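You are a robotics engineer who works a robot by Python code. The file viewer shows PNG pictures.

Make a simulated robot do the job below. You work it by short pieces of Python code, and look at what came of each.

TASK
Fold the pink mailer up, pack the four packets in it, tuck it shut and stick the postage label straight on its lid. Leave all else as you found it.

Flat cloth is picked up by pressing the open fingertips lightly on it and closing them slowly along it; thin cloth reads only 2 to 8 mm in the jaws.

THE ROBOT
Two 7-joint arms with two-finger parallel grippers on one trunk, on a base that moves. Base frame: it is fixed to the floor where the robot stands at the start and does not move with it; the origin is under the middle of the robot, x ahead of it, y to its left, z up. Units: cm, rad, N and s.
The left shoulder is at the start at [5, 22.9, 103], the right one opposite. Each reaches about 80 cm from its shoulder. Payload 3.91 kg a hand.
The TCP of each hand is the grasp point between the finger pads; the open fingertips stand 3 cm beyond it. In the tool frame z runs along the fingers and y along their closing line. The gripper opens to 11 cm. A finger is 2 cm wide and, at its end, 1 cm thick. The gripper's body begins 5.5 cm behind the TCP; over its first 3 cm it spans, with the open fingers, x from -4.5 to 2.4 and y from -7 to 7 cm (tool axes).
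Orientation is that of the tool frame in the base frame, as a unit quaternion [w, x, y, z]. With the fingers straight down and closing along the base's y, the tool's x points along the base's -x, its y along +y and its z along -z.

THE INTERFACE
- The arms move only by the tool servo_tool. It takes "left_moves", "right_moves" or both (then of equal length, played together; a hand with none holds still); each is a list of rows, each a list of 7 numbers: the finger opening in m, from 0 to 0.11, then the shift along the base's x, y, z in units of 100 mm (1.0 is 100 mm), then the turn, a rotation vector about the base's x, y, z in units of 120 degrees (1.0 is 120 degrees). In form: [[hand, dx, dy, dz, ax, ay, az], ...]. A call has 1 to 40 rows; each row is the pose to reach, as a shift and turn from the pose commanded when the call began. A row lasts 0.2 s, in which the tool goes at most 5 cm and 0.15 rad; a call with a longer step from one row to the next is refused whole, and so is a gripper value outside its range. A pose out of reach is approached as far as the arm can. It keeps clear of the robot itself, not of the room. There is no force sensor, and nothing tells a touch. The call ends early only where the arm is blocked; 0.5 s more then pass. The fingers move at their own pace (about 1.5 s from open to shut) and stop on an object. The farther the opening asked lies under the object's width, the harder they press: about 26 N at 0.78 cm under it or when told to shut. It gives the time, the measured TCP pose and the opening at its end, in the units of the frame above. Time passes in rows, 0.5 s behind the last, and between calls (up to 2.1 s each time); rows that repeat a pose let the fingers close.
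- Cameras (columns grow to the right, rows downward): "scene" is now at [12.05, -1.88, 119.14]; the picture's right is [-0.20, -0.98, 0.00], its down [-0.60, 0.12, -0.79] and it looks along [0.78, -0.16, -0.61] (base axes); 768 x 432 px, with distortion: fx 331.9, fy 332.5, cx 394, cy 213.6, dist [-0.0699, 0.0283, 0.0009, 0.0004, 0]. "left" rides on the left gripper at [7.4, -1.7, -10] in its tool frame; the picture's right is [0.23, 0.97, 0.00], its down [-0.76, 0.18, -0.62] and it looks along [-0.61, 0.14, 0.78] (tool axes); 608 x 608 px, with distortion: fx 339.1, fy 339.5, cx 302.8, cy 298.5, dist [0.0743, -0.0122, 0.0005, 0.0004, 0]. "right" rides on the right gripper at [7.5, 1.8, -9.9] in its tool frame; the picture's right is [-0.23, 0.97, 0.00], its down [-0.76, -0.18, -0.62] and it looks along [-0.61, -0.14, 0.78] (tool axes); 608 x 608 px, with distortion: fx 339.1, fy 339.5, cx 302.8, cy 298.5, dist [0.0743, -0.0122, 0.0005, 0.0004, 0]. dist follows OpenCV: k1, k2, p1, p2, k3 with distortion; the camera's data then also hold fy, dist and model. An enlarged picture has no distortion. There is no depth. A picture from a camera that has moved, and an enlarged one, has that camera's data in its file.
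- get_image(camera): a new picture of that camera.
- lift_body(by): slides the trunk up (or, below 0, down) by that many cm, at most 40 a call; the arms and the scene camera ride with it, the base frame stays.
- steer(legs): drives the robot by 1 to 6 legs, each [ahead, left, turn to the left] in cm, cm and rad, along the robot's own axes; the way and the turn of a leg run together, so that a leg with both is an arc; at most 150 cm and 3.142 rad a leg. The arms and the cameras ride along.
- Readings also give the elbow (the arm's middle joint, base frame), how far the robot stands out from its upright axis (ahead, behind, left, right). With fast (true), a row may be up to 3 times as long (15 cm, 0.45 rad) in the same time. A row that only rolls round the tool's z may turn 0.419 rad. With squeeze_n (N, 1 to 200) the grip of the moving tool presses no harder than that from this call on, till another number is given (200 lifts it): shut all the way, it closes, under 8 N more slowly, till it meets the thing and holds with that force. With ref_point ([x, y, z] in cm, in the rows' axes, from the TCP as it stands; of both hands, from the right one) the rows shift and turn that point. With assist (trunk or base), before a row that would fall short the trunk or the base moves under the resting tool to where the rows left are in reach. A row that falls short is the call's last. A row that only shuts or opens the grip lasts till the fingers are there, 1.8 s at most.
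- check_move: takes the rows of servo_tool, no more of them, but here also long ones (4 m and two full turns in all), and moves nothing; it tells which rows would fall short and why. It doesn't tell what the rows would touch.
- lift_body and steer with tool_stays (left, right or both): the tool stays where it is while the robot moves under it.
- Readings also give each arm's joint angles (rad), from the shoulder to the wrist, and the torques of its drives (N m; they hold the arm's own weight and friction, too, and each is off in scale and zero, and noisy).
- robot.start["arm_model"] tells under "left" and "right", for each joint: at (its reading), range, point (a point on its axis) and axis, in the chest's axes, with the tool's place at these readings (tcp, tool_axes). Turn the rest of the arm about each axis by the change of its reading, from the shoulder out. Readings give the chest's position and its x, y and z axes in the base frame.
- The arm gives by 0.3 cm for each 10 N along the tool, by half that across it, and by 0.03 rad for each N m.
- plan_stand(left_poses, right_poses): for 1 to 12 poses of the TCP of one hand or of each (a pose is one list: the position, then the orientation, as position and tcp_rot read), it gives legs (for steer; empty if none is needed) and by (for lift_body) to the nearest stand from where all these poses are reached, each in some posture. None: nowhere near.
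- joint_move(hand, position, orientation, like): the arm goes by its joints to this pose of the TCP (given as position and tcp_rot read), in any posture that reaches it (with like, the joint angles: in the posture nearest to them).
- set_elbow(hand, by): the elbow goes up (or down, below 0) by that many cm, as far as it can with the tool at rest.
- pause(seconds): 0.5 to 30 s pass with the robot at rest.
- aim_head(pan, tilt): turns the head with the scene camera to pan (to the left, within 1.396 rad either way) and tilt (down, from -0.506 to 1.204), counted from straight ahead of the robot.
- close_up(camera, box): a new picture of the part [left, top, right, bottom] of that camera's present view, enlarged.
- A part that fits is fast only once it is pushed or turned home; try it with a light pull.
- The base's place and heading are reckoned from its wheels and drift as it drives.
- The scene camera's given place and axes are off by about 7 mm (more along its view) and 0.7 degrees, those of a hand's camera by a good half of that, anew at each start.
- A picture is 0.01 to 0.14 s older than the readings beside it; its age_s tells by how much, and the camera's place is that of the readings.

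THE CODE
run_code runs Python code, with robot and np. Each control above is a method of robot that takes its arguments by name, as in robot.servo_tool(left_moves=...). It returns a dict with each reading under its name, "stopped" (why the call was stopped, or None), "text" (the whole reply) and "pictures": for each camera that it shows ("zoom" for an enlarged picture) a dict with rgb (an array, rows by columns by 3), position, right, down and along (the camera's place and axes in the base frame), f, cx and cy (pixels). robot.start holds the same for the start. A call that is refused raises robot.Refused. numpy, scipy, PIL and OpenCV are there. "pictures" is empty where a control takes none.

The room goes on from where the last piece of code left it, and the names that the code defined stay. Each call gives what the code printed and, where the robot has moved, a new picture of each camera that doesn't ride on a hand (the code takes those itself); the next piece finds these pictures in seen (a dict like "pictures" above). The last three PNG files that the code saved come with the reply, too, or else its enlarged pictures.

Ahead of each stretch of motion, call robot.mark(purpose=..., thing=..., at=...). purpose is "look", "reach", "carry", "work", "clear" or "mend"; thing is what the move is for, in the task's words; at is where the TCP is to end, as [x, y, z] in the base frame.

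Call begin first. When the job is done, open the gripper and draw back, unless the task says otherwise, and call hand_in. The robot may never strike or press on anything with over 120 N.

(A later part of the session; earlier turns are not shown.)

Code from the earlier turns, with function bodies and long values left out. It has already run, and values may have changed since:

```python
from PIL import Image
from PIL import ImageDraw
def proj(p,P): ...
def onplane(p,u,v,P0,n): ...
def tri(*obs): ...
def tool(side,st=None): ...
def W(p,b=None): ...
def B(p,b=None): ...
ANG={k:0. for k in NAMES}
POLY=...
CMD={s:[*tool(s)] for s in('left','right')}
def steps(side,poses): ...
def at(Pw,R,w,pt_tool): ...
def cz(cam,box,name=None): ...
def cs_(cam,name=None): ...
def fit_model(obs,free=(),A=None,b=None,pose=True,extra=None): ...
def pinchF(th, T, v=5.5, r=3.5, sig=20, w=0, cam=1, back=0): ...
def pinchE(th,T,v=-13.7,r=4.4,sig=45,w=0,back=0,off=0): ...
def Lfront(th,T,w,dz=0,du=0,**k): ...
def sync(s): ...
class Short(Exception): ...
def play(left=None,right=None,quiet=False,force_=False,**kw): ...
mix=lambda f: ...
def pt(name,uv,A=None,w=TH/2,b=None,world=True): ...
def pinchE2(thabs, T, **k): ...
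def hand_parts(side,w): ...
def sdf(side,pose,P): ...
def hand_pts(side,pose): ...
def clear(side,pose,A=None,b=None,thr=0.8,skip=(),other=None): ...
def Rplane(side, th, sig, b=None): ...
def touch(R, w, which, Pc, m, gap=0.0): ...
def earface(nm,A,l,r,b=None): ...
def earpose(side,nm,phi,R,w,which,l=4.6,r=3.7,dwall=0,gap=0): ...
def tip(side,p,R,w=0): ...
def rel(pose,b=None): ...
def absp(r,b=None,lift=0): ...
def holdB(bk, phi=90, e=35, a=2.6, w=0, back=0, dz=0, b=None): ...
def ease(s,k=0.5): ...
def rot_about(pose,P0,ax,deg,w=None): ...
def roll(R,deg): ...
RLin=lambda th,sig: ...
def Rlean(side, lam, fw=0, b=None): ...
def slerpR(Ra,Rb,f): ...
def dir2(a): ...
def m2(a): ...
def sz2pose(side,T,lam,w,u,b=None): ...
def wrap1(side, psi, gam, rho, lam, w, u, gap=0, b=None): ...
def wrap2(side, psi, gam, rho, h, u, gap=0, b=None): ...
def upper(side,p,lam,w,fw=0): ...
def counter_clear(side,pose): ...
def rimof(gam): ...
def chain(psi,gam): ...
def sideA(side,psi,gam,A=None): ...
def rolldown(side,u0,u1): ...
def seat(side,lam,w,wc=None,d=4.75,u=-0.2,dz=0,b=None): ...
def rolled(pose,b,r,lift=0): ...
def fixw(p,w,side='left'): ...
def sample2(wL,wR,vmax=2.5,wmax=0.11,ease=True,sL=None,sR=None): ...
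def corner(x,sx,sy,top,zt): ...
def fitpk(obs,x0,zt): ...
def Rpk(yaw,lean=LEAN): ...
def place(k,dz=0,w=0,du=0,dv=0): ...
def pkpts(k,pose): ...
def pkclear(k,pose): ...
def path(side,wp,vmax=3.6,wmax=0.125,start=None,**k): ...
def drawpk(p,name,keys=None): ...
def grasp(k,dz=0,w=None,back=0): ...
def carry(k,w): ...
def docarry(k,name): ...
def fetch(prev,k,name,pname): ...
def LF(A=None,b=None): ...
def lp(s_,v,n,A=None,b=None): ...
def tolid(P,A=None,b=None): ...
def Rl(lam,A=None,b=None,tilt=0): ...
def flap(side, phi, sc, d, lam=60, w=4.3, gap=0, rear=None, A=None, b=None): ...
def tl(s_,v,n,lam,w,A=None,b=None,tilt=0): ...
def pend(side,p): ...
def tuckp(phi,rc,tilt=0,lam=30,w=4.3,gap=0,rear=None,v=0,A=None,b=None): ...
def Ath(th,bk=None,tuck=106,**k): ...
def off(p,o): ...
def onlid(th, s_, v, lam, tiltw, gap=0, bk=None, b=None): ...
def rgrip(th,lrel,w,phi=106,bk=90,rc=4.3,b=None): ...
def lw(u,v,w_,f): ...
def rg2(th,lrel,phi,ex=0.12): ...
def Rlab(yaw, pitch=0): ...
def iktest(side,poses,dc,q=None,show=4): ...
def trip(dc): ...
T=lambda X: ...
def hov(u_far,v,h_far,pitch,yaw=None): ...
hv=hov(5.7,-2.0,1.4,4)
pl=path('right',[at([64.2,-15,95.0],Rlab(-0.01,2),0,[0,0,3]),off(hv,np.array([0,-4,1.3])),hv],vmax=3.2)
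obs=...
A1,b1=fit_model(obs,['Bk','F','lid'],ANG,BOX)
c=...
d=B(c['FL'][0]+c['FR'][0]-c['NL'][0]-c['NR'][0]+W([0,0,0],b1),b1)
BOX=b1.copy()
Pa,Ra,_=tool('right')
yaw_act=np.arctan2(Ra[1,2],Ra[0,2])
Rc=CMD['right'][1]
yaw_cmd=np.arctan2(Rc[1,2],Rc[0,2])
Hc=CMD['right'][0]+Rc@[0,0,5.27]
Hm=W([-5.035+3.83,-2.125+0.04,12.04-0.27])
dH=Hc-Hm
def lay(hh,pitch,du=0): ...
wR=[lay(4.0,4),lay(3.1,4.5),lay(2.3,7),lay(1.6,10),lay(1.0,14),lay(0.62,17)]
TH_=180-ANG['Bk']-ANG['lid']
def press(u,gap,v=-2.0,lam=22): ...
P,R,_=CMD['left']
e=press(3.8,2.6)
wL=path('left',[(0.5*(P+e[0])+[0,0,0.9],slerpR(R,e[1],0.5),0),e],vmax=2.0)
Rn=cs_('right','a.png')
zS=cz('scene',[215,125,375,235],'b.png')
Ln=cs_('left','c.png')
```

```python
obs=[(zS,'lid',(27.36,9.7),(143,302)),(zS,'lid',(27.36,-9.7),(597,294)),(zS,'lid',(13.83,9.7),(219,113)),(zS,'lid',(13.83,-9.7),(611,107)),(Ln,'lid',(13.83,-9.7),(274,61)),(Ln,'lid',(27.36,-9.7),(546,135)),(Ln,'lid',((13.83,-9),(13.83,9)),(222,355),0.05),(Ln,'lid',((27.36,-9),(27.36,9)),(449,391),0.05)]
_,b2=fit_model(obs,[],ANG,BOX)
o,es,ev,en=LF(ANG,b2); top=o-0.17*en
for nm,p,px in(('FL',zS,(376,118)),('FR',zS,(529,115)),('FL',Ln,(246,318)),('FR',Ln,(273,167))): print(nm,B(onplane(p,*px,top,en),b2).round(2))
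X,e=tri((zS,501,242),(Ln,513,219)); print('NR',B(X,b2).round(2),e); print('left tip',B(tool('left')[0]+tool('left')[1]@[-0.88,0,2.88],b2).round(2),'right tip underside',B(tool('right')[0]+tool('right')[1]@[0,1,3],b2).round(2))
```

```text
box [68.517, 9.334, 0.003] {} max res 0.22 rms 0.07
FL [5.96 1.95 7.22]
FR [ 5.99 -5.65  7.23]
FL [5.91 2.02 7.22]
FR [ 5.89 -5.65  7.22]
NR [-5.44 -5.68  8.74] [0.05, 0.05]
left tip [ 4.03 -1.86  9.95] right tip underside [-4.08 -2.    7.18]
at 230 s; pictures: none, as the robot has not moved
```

```python
BOX=b2.copy()
robot.mark(purpose='work',thing='postage label (press it on)',at=press(3.9,0)[0].tolist())
play(left=[press(3.9,g,v=-1.95) for g in(1.7,0.7,0.1,-0.25,-0.42)])
zS=cz('scene',[215,125,375,235],'a.png')
P,R,_=CMD['right']; y=R[:,1]; z=R[:,2]; P1=P-0.45*y
robot.mark(purpose='clear',thing='postage label (let go)',at=(P1-5*z).tolist())
play(right=[(P-0.25*y,R,0.9),(P1,R,0.9),(P1-0.5*z,R,0.9),(P1-1.3*z,R,0.9),(P1-2.5*z,R,0.9),(P1-4.2*z+[0,0,0.3],R,0.9),(P1-5.5*z+[0,-0.8,0.6],R,0.9)])
Rn=cs_('right','b.png'); Ln=cs_('left','c.png')
```

```text
left P [72.44  7.67 90.2 ] err [0.01 0.01 0.43] rot err [-0.01 -0.01  0.  ] w 0.0 
   q [1.7, 0.374, -2.053, 0.843, -0.806, 1.183, -1.251] tau [10.29, -1.57, 3.62, -1.39, -0.02, -0.28, -0.06]
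right P [61.85  7.3  89.02] err [ 0.14 -0.02 -0.05] rot err [ 0.   -0.01  0.  ] w 0.02 
   q [1.206, -0.182, -1.744, 1.372, -0.051, -1.522, 0.161] tau [12.35, -3.82, 5.65, 1.31, -0.78, -0.11, 0.05]
t 231.1 chest [9.42, -5.73, 111.12] stopped None
left P [72.44  7.67 90.2 ] err [0.01 0.01 0.43] rot err [-0.01 -0.01  0.01] w 0.0 
   q [1.698, 0.374, -2.053, 0.843, -0.808, 1.182, -1.251] tau [10.57, -1.66, 3.32, -1.73, 0.04, -0.07, -0.07]
right P [56.62  6.31 91.89] err [ 0.04 -0.19  0.19] rot err [ 0.01 -0.   -0.  ] w 0.82 
   q [1.225, -0.147, -1.731, 1.604, -0.03, -1.717, 0.143] tau [11.28, -3.53, 5.87, 1.15, -0.85, -0.06, 0.01]
t 233.6 chest [9.33, -5.69, 111.28] stopped None
at 234 s; pictures: scene, a.png, b.png, c.png
```

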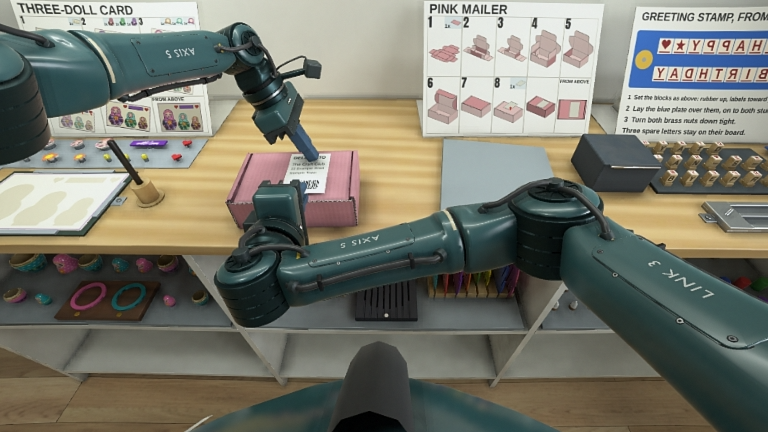

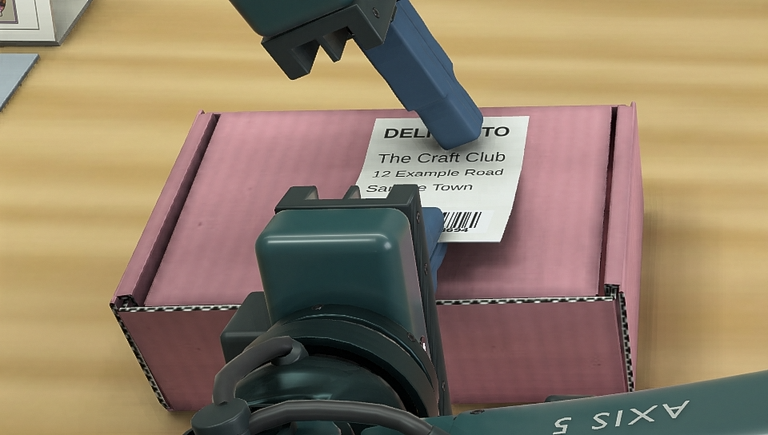

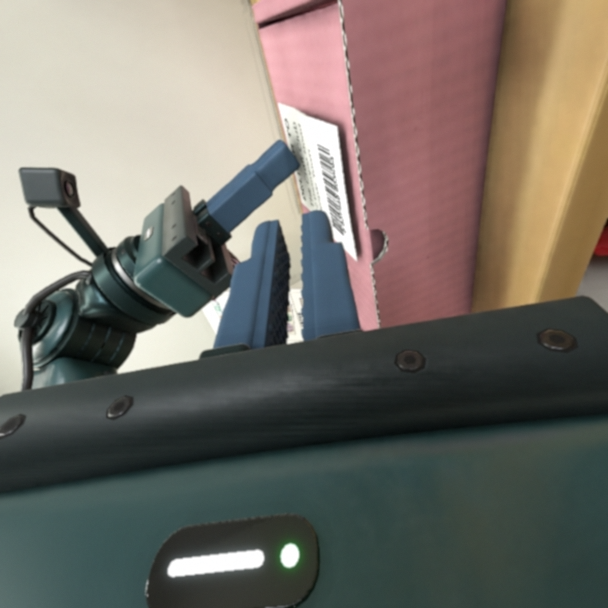

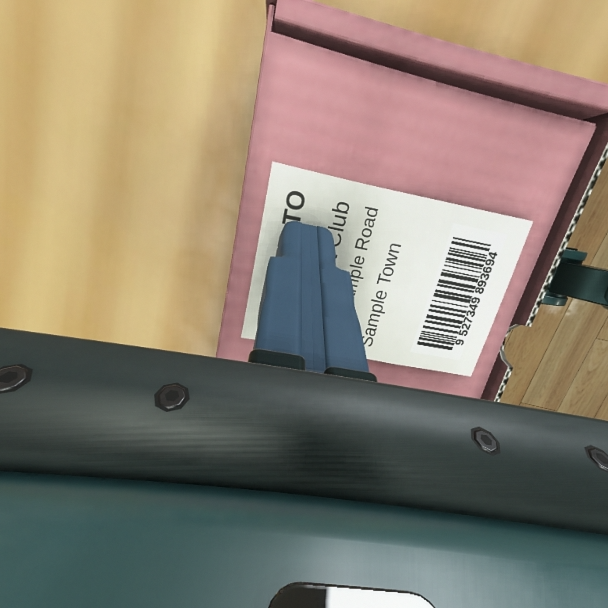

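```python
v=-1.95
sq=[press(3.9,0.3,v),press(3.1,1.0,v),press(1.2,1.1,v),press(0.25,0.5,v),press(0.2,-0.1,v),press(0.2,-0.47,v),press(0.2,-0.47,v),press(0.2,-0.47,v)]
P,R,_=CMD['right']; rest=(P+[-1.0,-10,2.0],R,2.5); plR=path('right',[rest],vmax=1.8)
sq2=[press(0.2,0.3,v),press(-0.6,1.0,v),press(-2.6,1.1,v),press(-3.55,0.5,v),press(-3.6,-0.1,v),press(-3.6,-0.55,v),press(-3.6,-0.55,v)]
print(len(plR),[clear('left',a,other=c,thr=-5) for a,c in zip(sq+sq2,plR+[plR[-1]]*15)])
robot.mark(purpose='work',thing='postage label (press it on)',at=sq2[-1][0].tolist())
play(left=sq+sq2,right=plR)
Rn=cs_('right'); c=proj(Rn,W([0,-2,7.2])[None])[0]; print(c); zR=cz('right',[max(0,c[0]-90),max(0,c[1]-110),c[0]+110,c[1]+90],'a.png'); Ln=cs_('left','b.png'); zS=cz('scene',[215,125,375,235],'c.png')
```

```text
7 [[], [], [], [], [], [], [], [], [], [], [], [], [], [], []]
left P [64.95  7.77 90.03] err [0.02 0.13 0.52] rot err [-0.   -0.    0.01] w 0.0 
   q [1.85, 0.574, -2.162, 1.36, -0.88, 0.984, -1.037] tau [9.72, -2.21, 4.3, -2.36, -0.06, -0.52, -0.05]
right P [55.71 -3.74 93.66] err [ 0.13 -0.24 -0.04] rot err [ 0.01 -0.    0.  ] w 2.53 
   q [1.276, 0.173, -1.728, 1.984, -0.033, -1.773, 0.138] tau [11.35, -1.48, 5.74, 1.16, -0.86, -0.07, 0.04]
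t 236.7 chest [9.33, -5.68, 111.3] stopped None
[354.78 279.1 ]
at 237 s; pictures: scene, a.png, b.png, c.png
```

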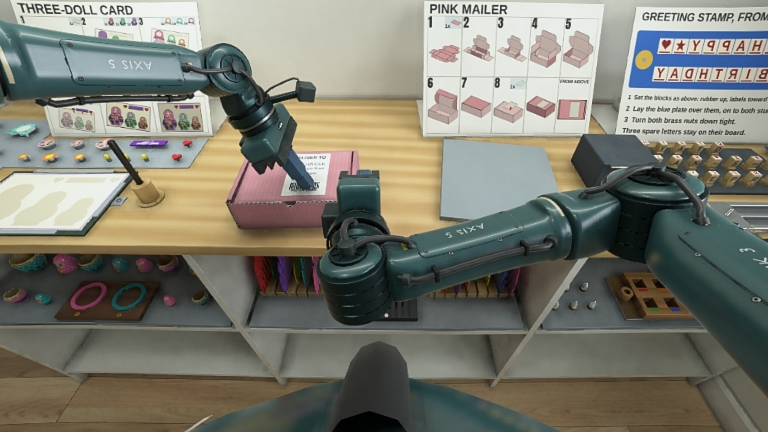

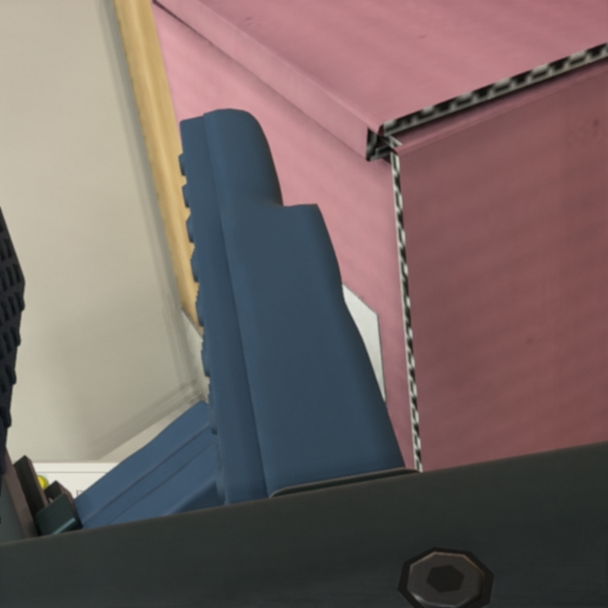

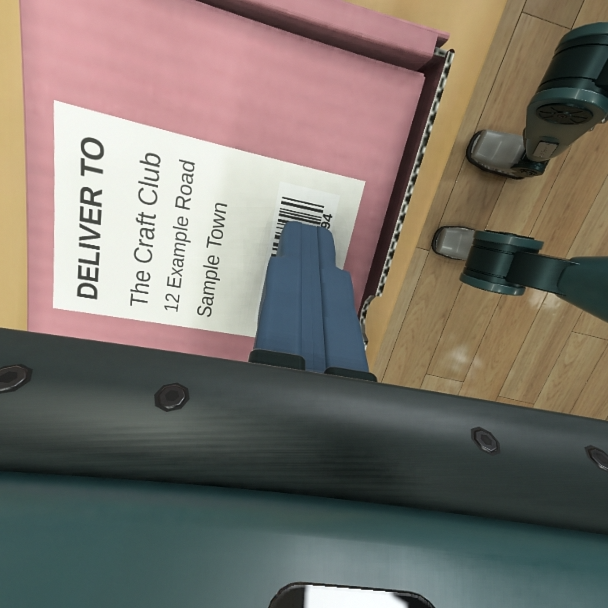

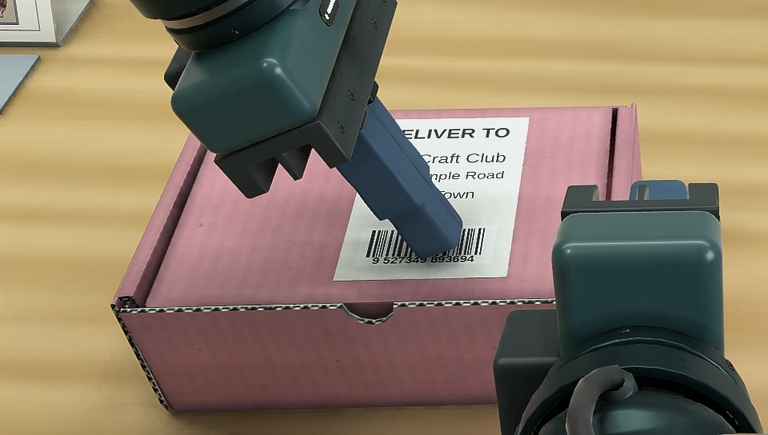

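```python
P,R,_=CMD['left']
pl=path('left',[(P+[0,0,2.0],R,0),(P+[-0.5,3.0,6.5],R,3.0),(P+[-2.0,10.0,10.0],R,3.0)],vmax=2.6); print([pend('left',p) for p in pl])
robot.mark(purpose='clear',thing='postage label',at=pl[-1][0].tolist())
play(left=pl)
Rn=cs_('right'); c=proj(Rn,W([0,-2,7.2])[None])[0]; Ln=cs_('left','b.png'); zS=cz('scene',[235,135,365,235],'c.png'); zS2=cz('scene',[265,145,345,205],'a.png')
```

```text
[np.float64(24.4), np.float64(25.1), np.float64(25.0), np.float64(23.7), np.float64(22.1), np.float64(20.8), np.float64(19.8)]
left P [62.95 17.81 99.43] err [ 0.02  0.17 -0.08] rot err [ 0. -0.  0.] w 3.03 
   q [2.07, 0.829, -2.157, 1.431, -0.864, 1.244, -1.133] tau [12.07, -3.96, 7.24, -3.37, 0.37, -0.09, -0.03]
right P [55.65 -3.63 93.77] err [ 0.07 -0.13  0.07] rot err [ 0.01 -0.   -0.  ] w 2.53 
   q [1.278, 0.173, -1.724, 1.986, -0.03, -1.775, 0.136] tau [11.5, -1.78, 5.89, 1.28, -0.81, -0.14, 0.01]
t 238.6 chest [9.51, -5.8, 111.29] stopped None
at 239 s; pictures: scene, b.png, c.png, a.png
```

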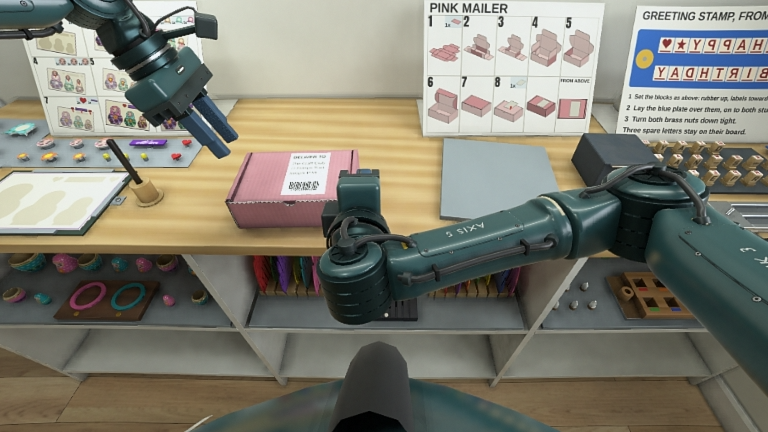

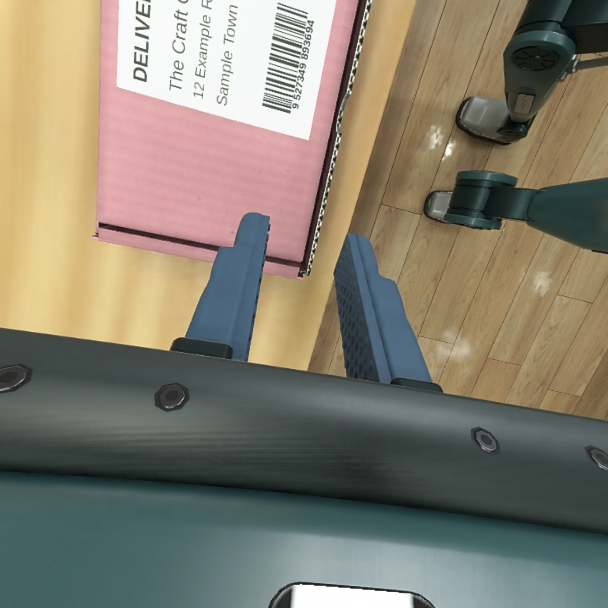

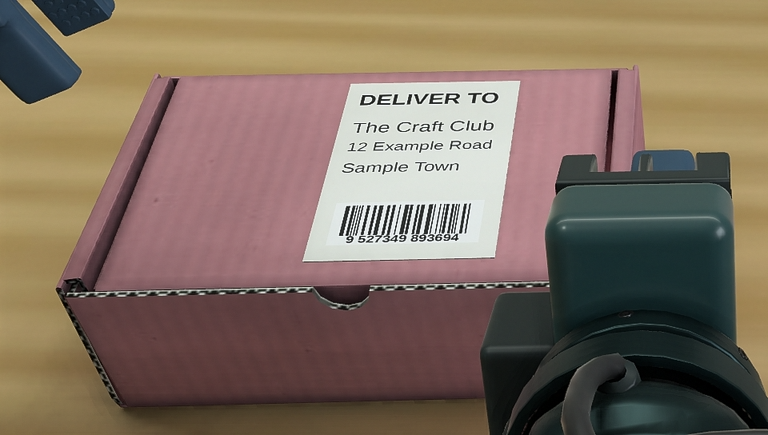

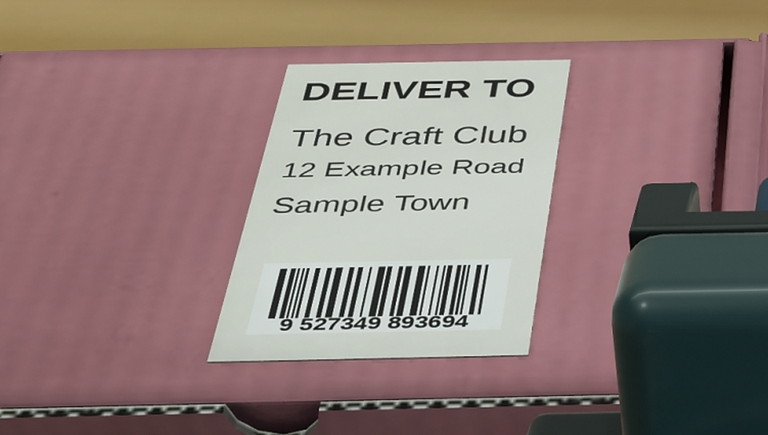

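```python
P,R,_=CMD['right']
pl=path('right',[(P+[-3.0,-16.0,2.0],R,2.5)],vmax=3.0)
robot.mark(purpose='clear',thing='pink mailer',at=pl[-1][0].tolist())
play(right=pl)
S=cs_('scene'); zS=cz('scene',[220,135,370,235],'a.png'); Ln=cs_('left'); zL=cz('left',[80,0,400,300],'b.png')
pts={'tray near-left':[62.6,-17.1,81.0],'tray far-left':[88.1,-21.1,81.1],'dispenser foot':[69.8,-49.7,80],'pen top':[70.4,41.3,93.8],'pen base':[70.3,41.2,80]}
im=Image.fromarray(np.asarray(S['rgb']).astype(np.uint8)); d=ImageDraw.Draw(im)
for k,X in pts.items():
    x,y=proj(S,np.array([X]))[0]; d.ellipse([x-3,y-3,x+3,y+3],outline=(255,0,0))
im.crop((0,60,768,270)).resize((1536,420),Image.LANCZOS).save('c.png')
```

```text
left P [62.97 17.79 99.46] err [ 0.04  0.15 -0.05] rot err [-0. -0.  0.] w 3.03 
   q [2.07, 0.827, -2.157, 1.429, -0.864, 1.246, -1.133] tau [12.62, -3.86, 6.1, -2.69, 0.37, -0.15, 0.01]
right P [ 52.8  -19.65  95.75] err [ 0.22 -0.15  0.05] rot err [ 0.01 -0.   -0.  ] w 2.53 
   q [1.349, 0.754, -1.785, 2.433, -0.08, -1.637, 0.138] tau [9.52, 0.52, 4.97, 1.67, -0.89, -0.16, -0.01]
t 241.0 chest [9.5, -5.8, 111.29] stopped None
at 241 s; pictures: scene, a.png, b.png, c.png
```

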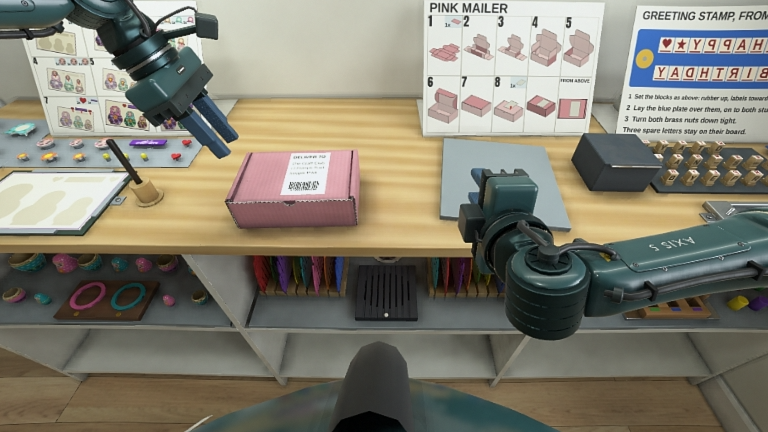

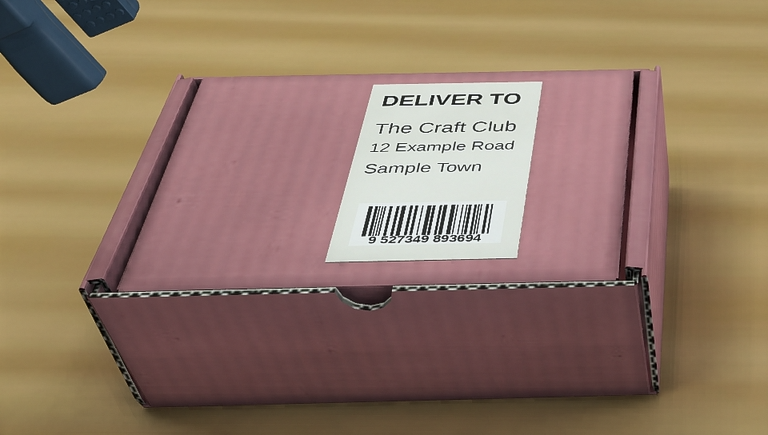

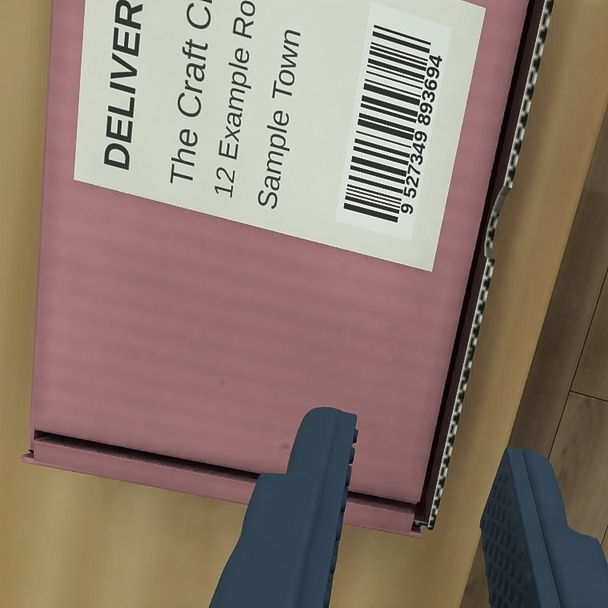

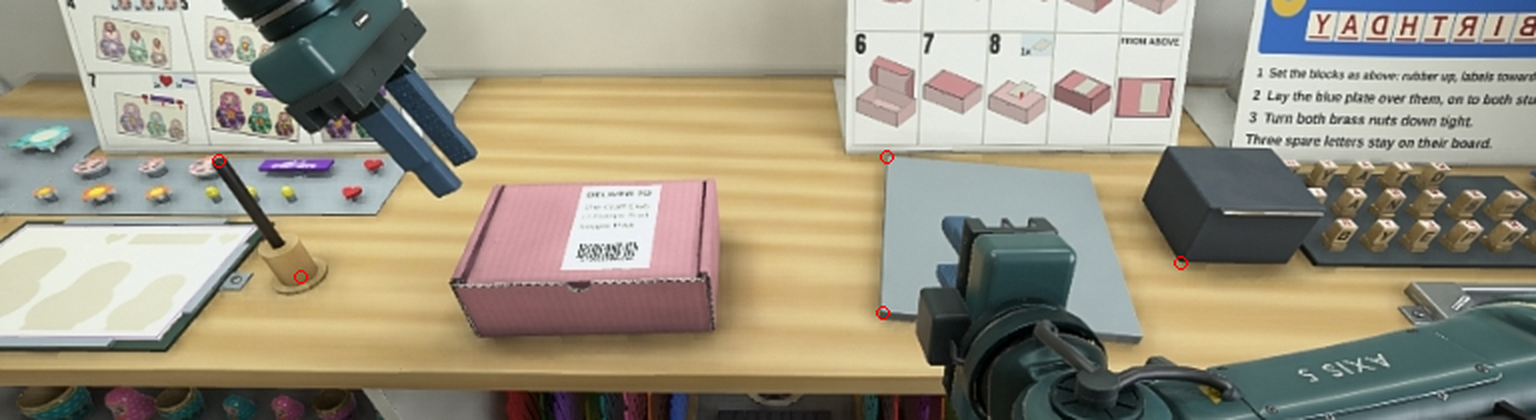

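```python
obs=[(zS,'lid',(27.36,9.7),(118,289)),(zS,'lid',(27.36,-9.7),(618,279)),(zS,'lid',(13.83,9.7),(202,80)),(zS,'lid',(13.83,-9.7),(633,71)),(zS,'F',(-13.83,1.2),(336,291)),(zS,'F',(-13.83,-1.2),(392,289)),(zS,'F',((-6.91,-9),(-6.91,9)),(180,406),0),(zS,'F',((-6.91,-9),(-6.91,9)),(620,395),0),
(zL,'lid',(13.83,9.7),(35,428)),(zL,'lid',(27.36,9.7),(418,502)),(zL,'F',(-13.83,10.5),(431,525)),(zL,'F',(-13.83,1.2),(490,260)),(zL,'F',(-13.83,-1.2),(508,186))]
A1,b1=fit_model(obs,['Bk','F','lid'],ANG,BOX); print('lid angle from closed',round(180-A1['Bk']-A1['lid'],1))
o,es,ev,en=LF(A1,b1); top=o-0.17*en
C=np.array([B(onplane(zS,*px,top,en),b1) for px in((373,85),(543,82),(517,258),(325,262))]); print(C.round(2),C.mean(0).round(2))
d=(C[0]+C[1]-C[2]-C[3]); print('skew deg',np.degrees(d[1]/d[0]).round(2))
for nm,a,b_ in(('far left',(373,85),(74,180)),('near left',(325,262),(432,271)),('near right',(517,258),(485,8))):
    X,e=tri((zS,*a),(zL,*b_)); print(nm,'height over lid mid-plane',-tolid(X,A1,b1)[2].round(2),e)
```

```text
box [68.582, 9.38, 0.007] {'Bk': 91.7, 'F': 85.6, 'lid': 89.6} max res 0.13 rms 0.04
lid angle from closed -1.3
[[ 5.84  1.93  7.22]
 [ 5.82 -5.73  7.22]
 [-5.72 -5.71  6.95]
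 [-5.69  1.88  6.95]] [ 0.06 -1.91  7.08]
skew deg 0.06
far left height over lid mid-plane 0.22 [0.02, 0.02]
near left height over lid mid-plane 0.08 [0.02, 0.02]
near right height over lid mid-plane 0.06 [0.01, 0.01]
at 241 s; pictures: none, as the robot has not moved
```

Request:
hand_in()

```text
Handed in.
```

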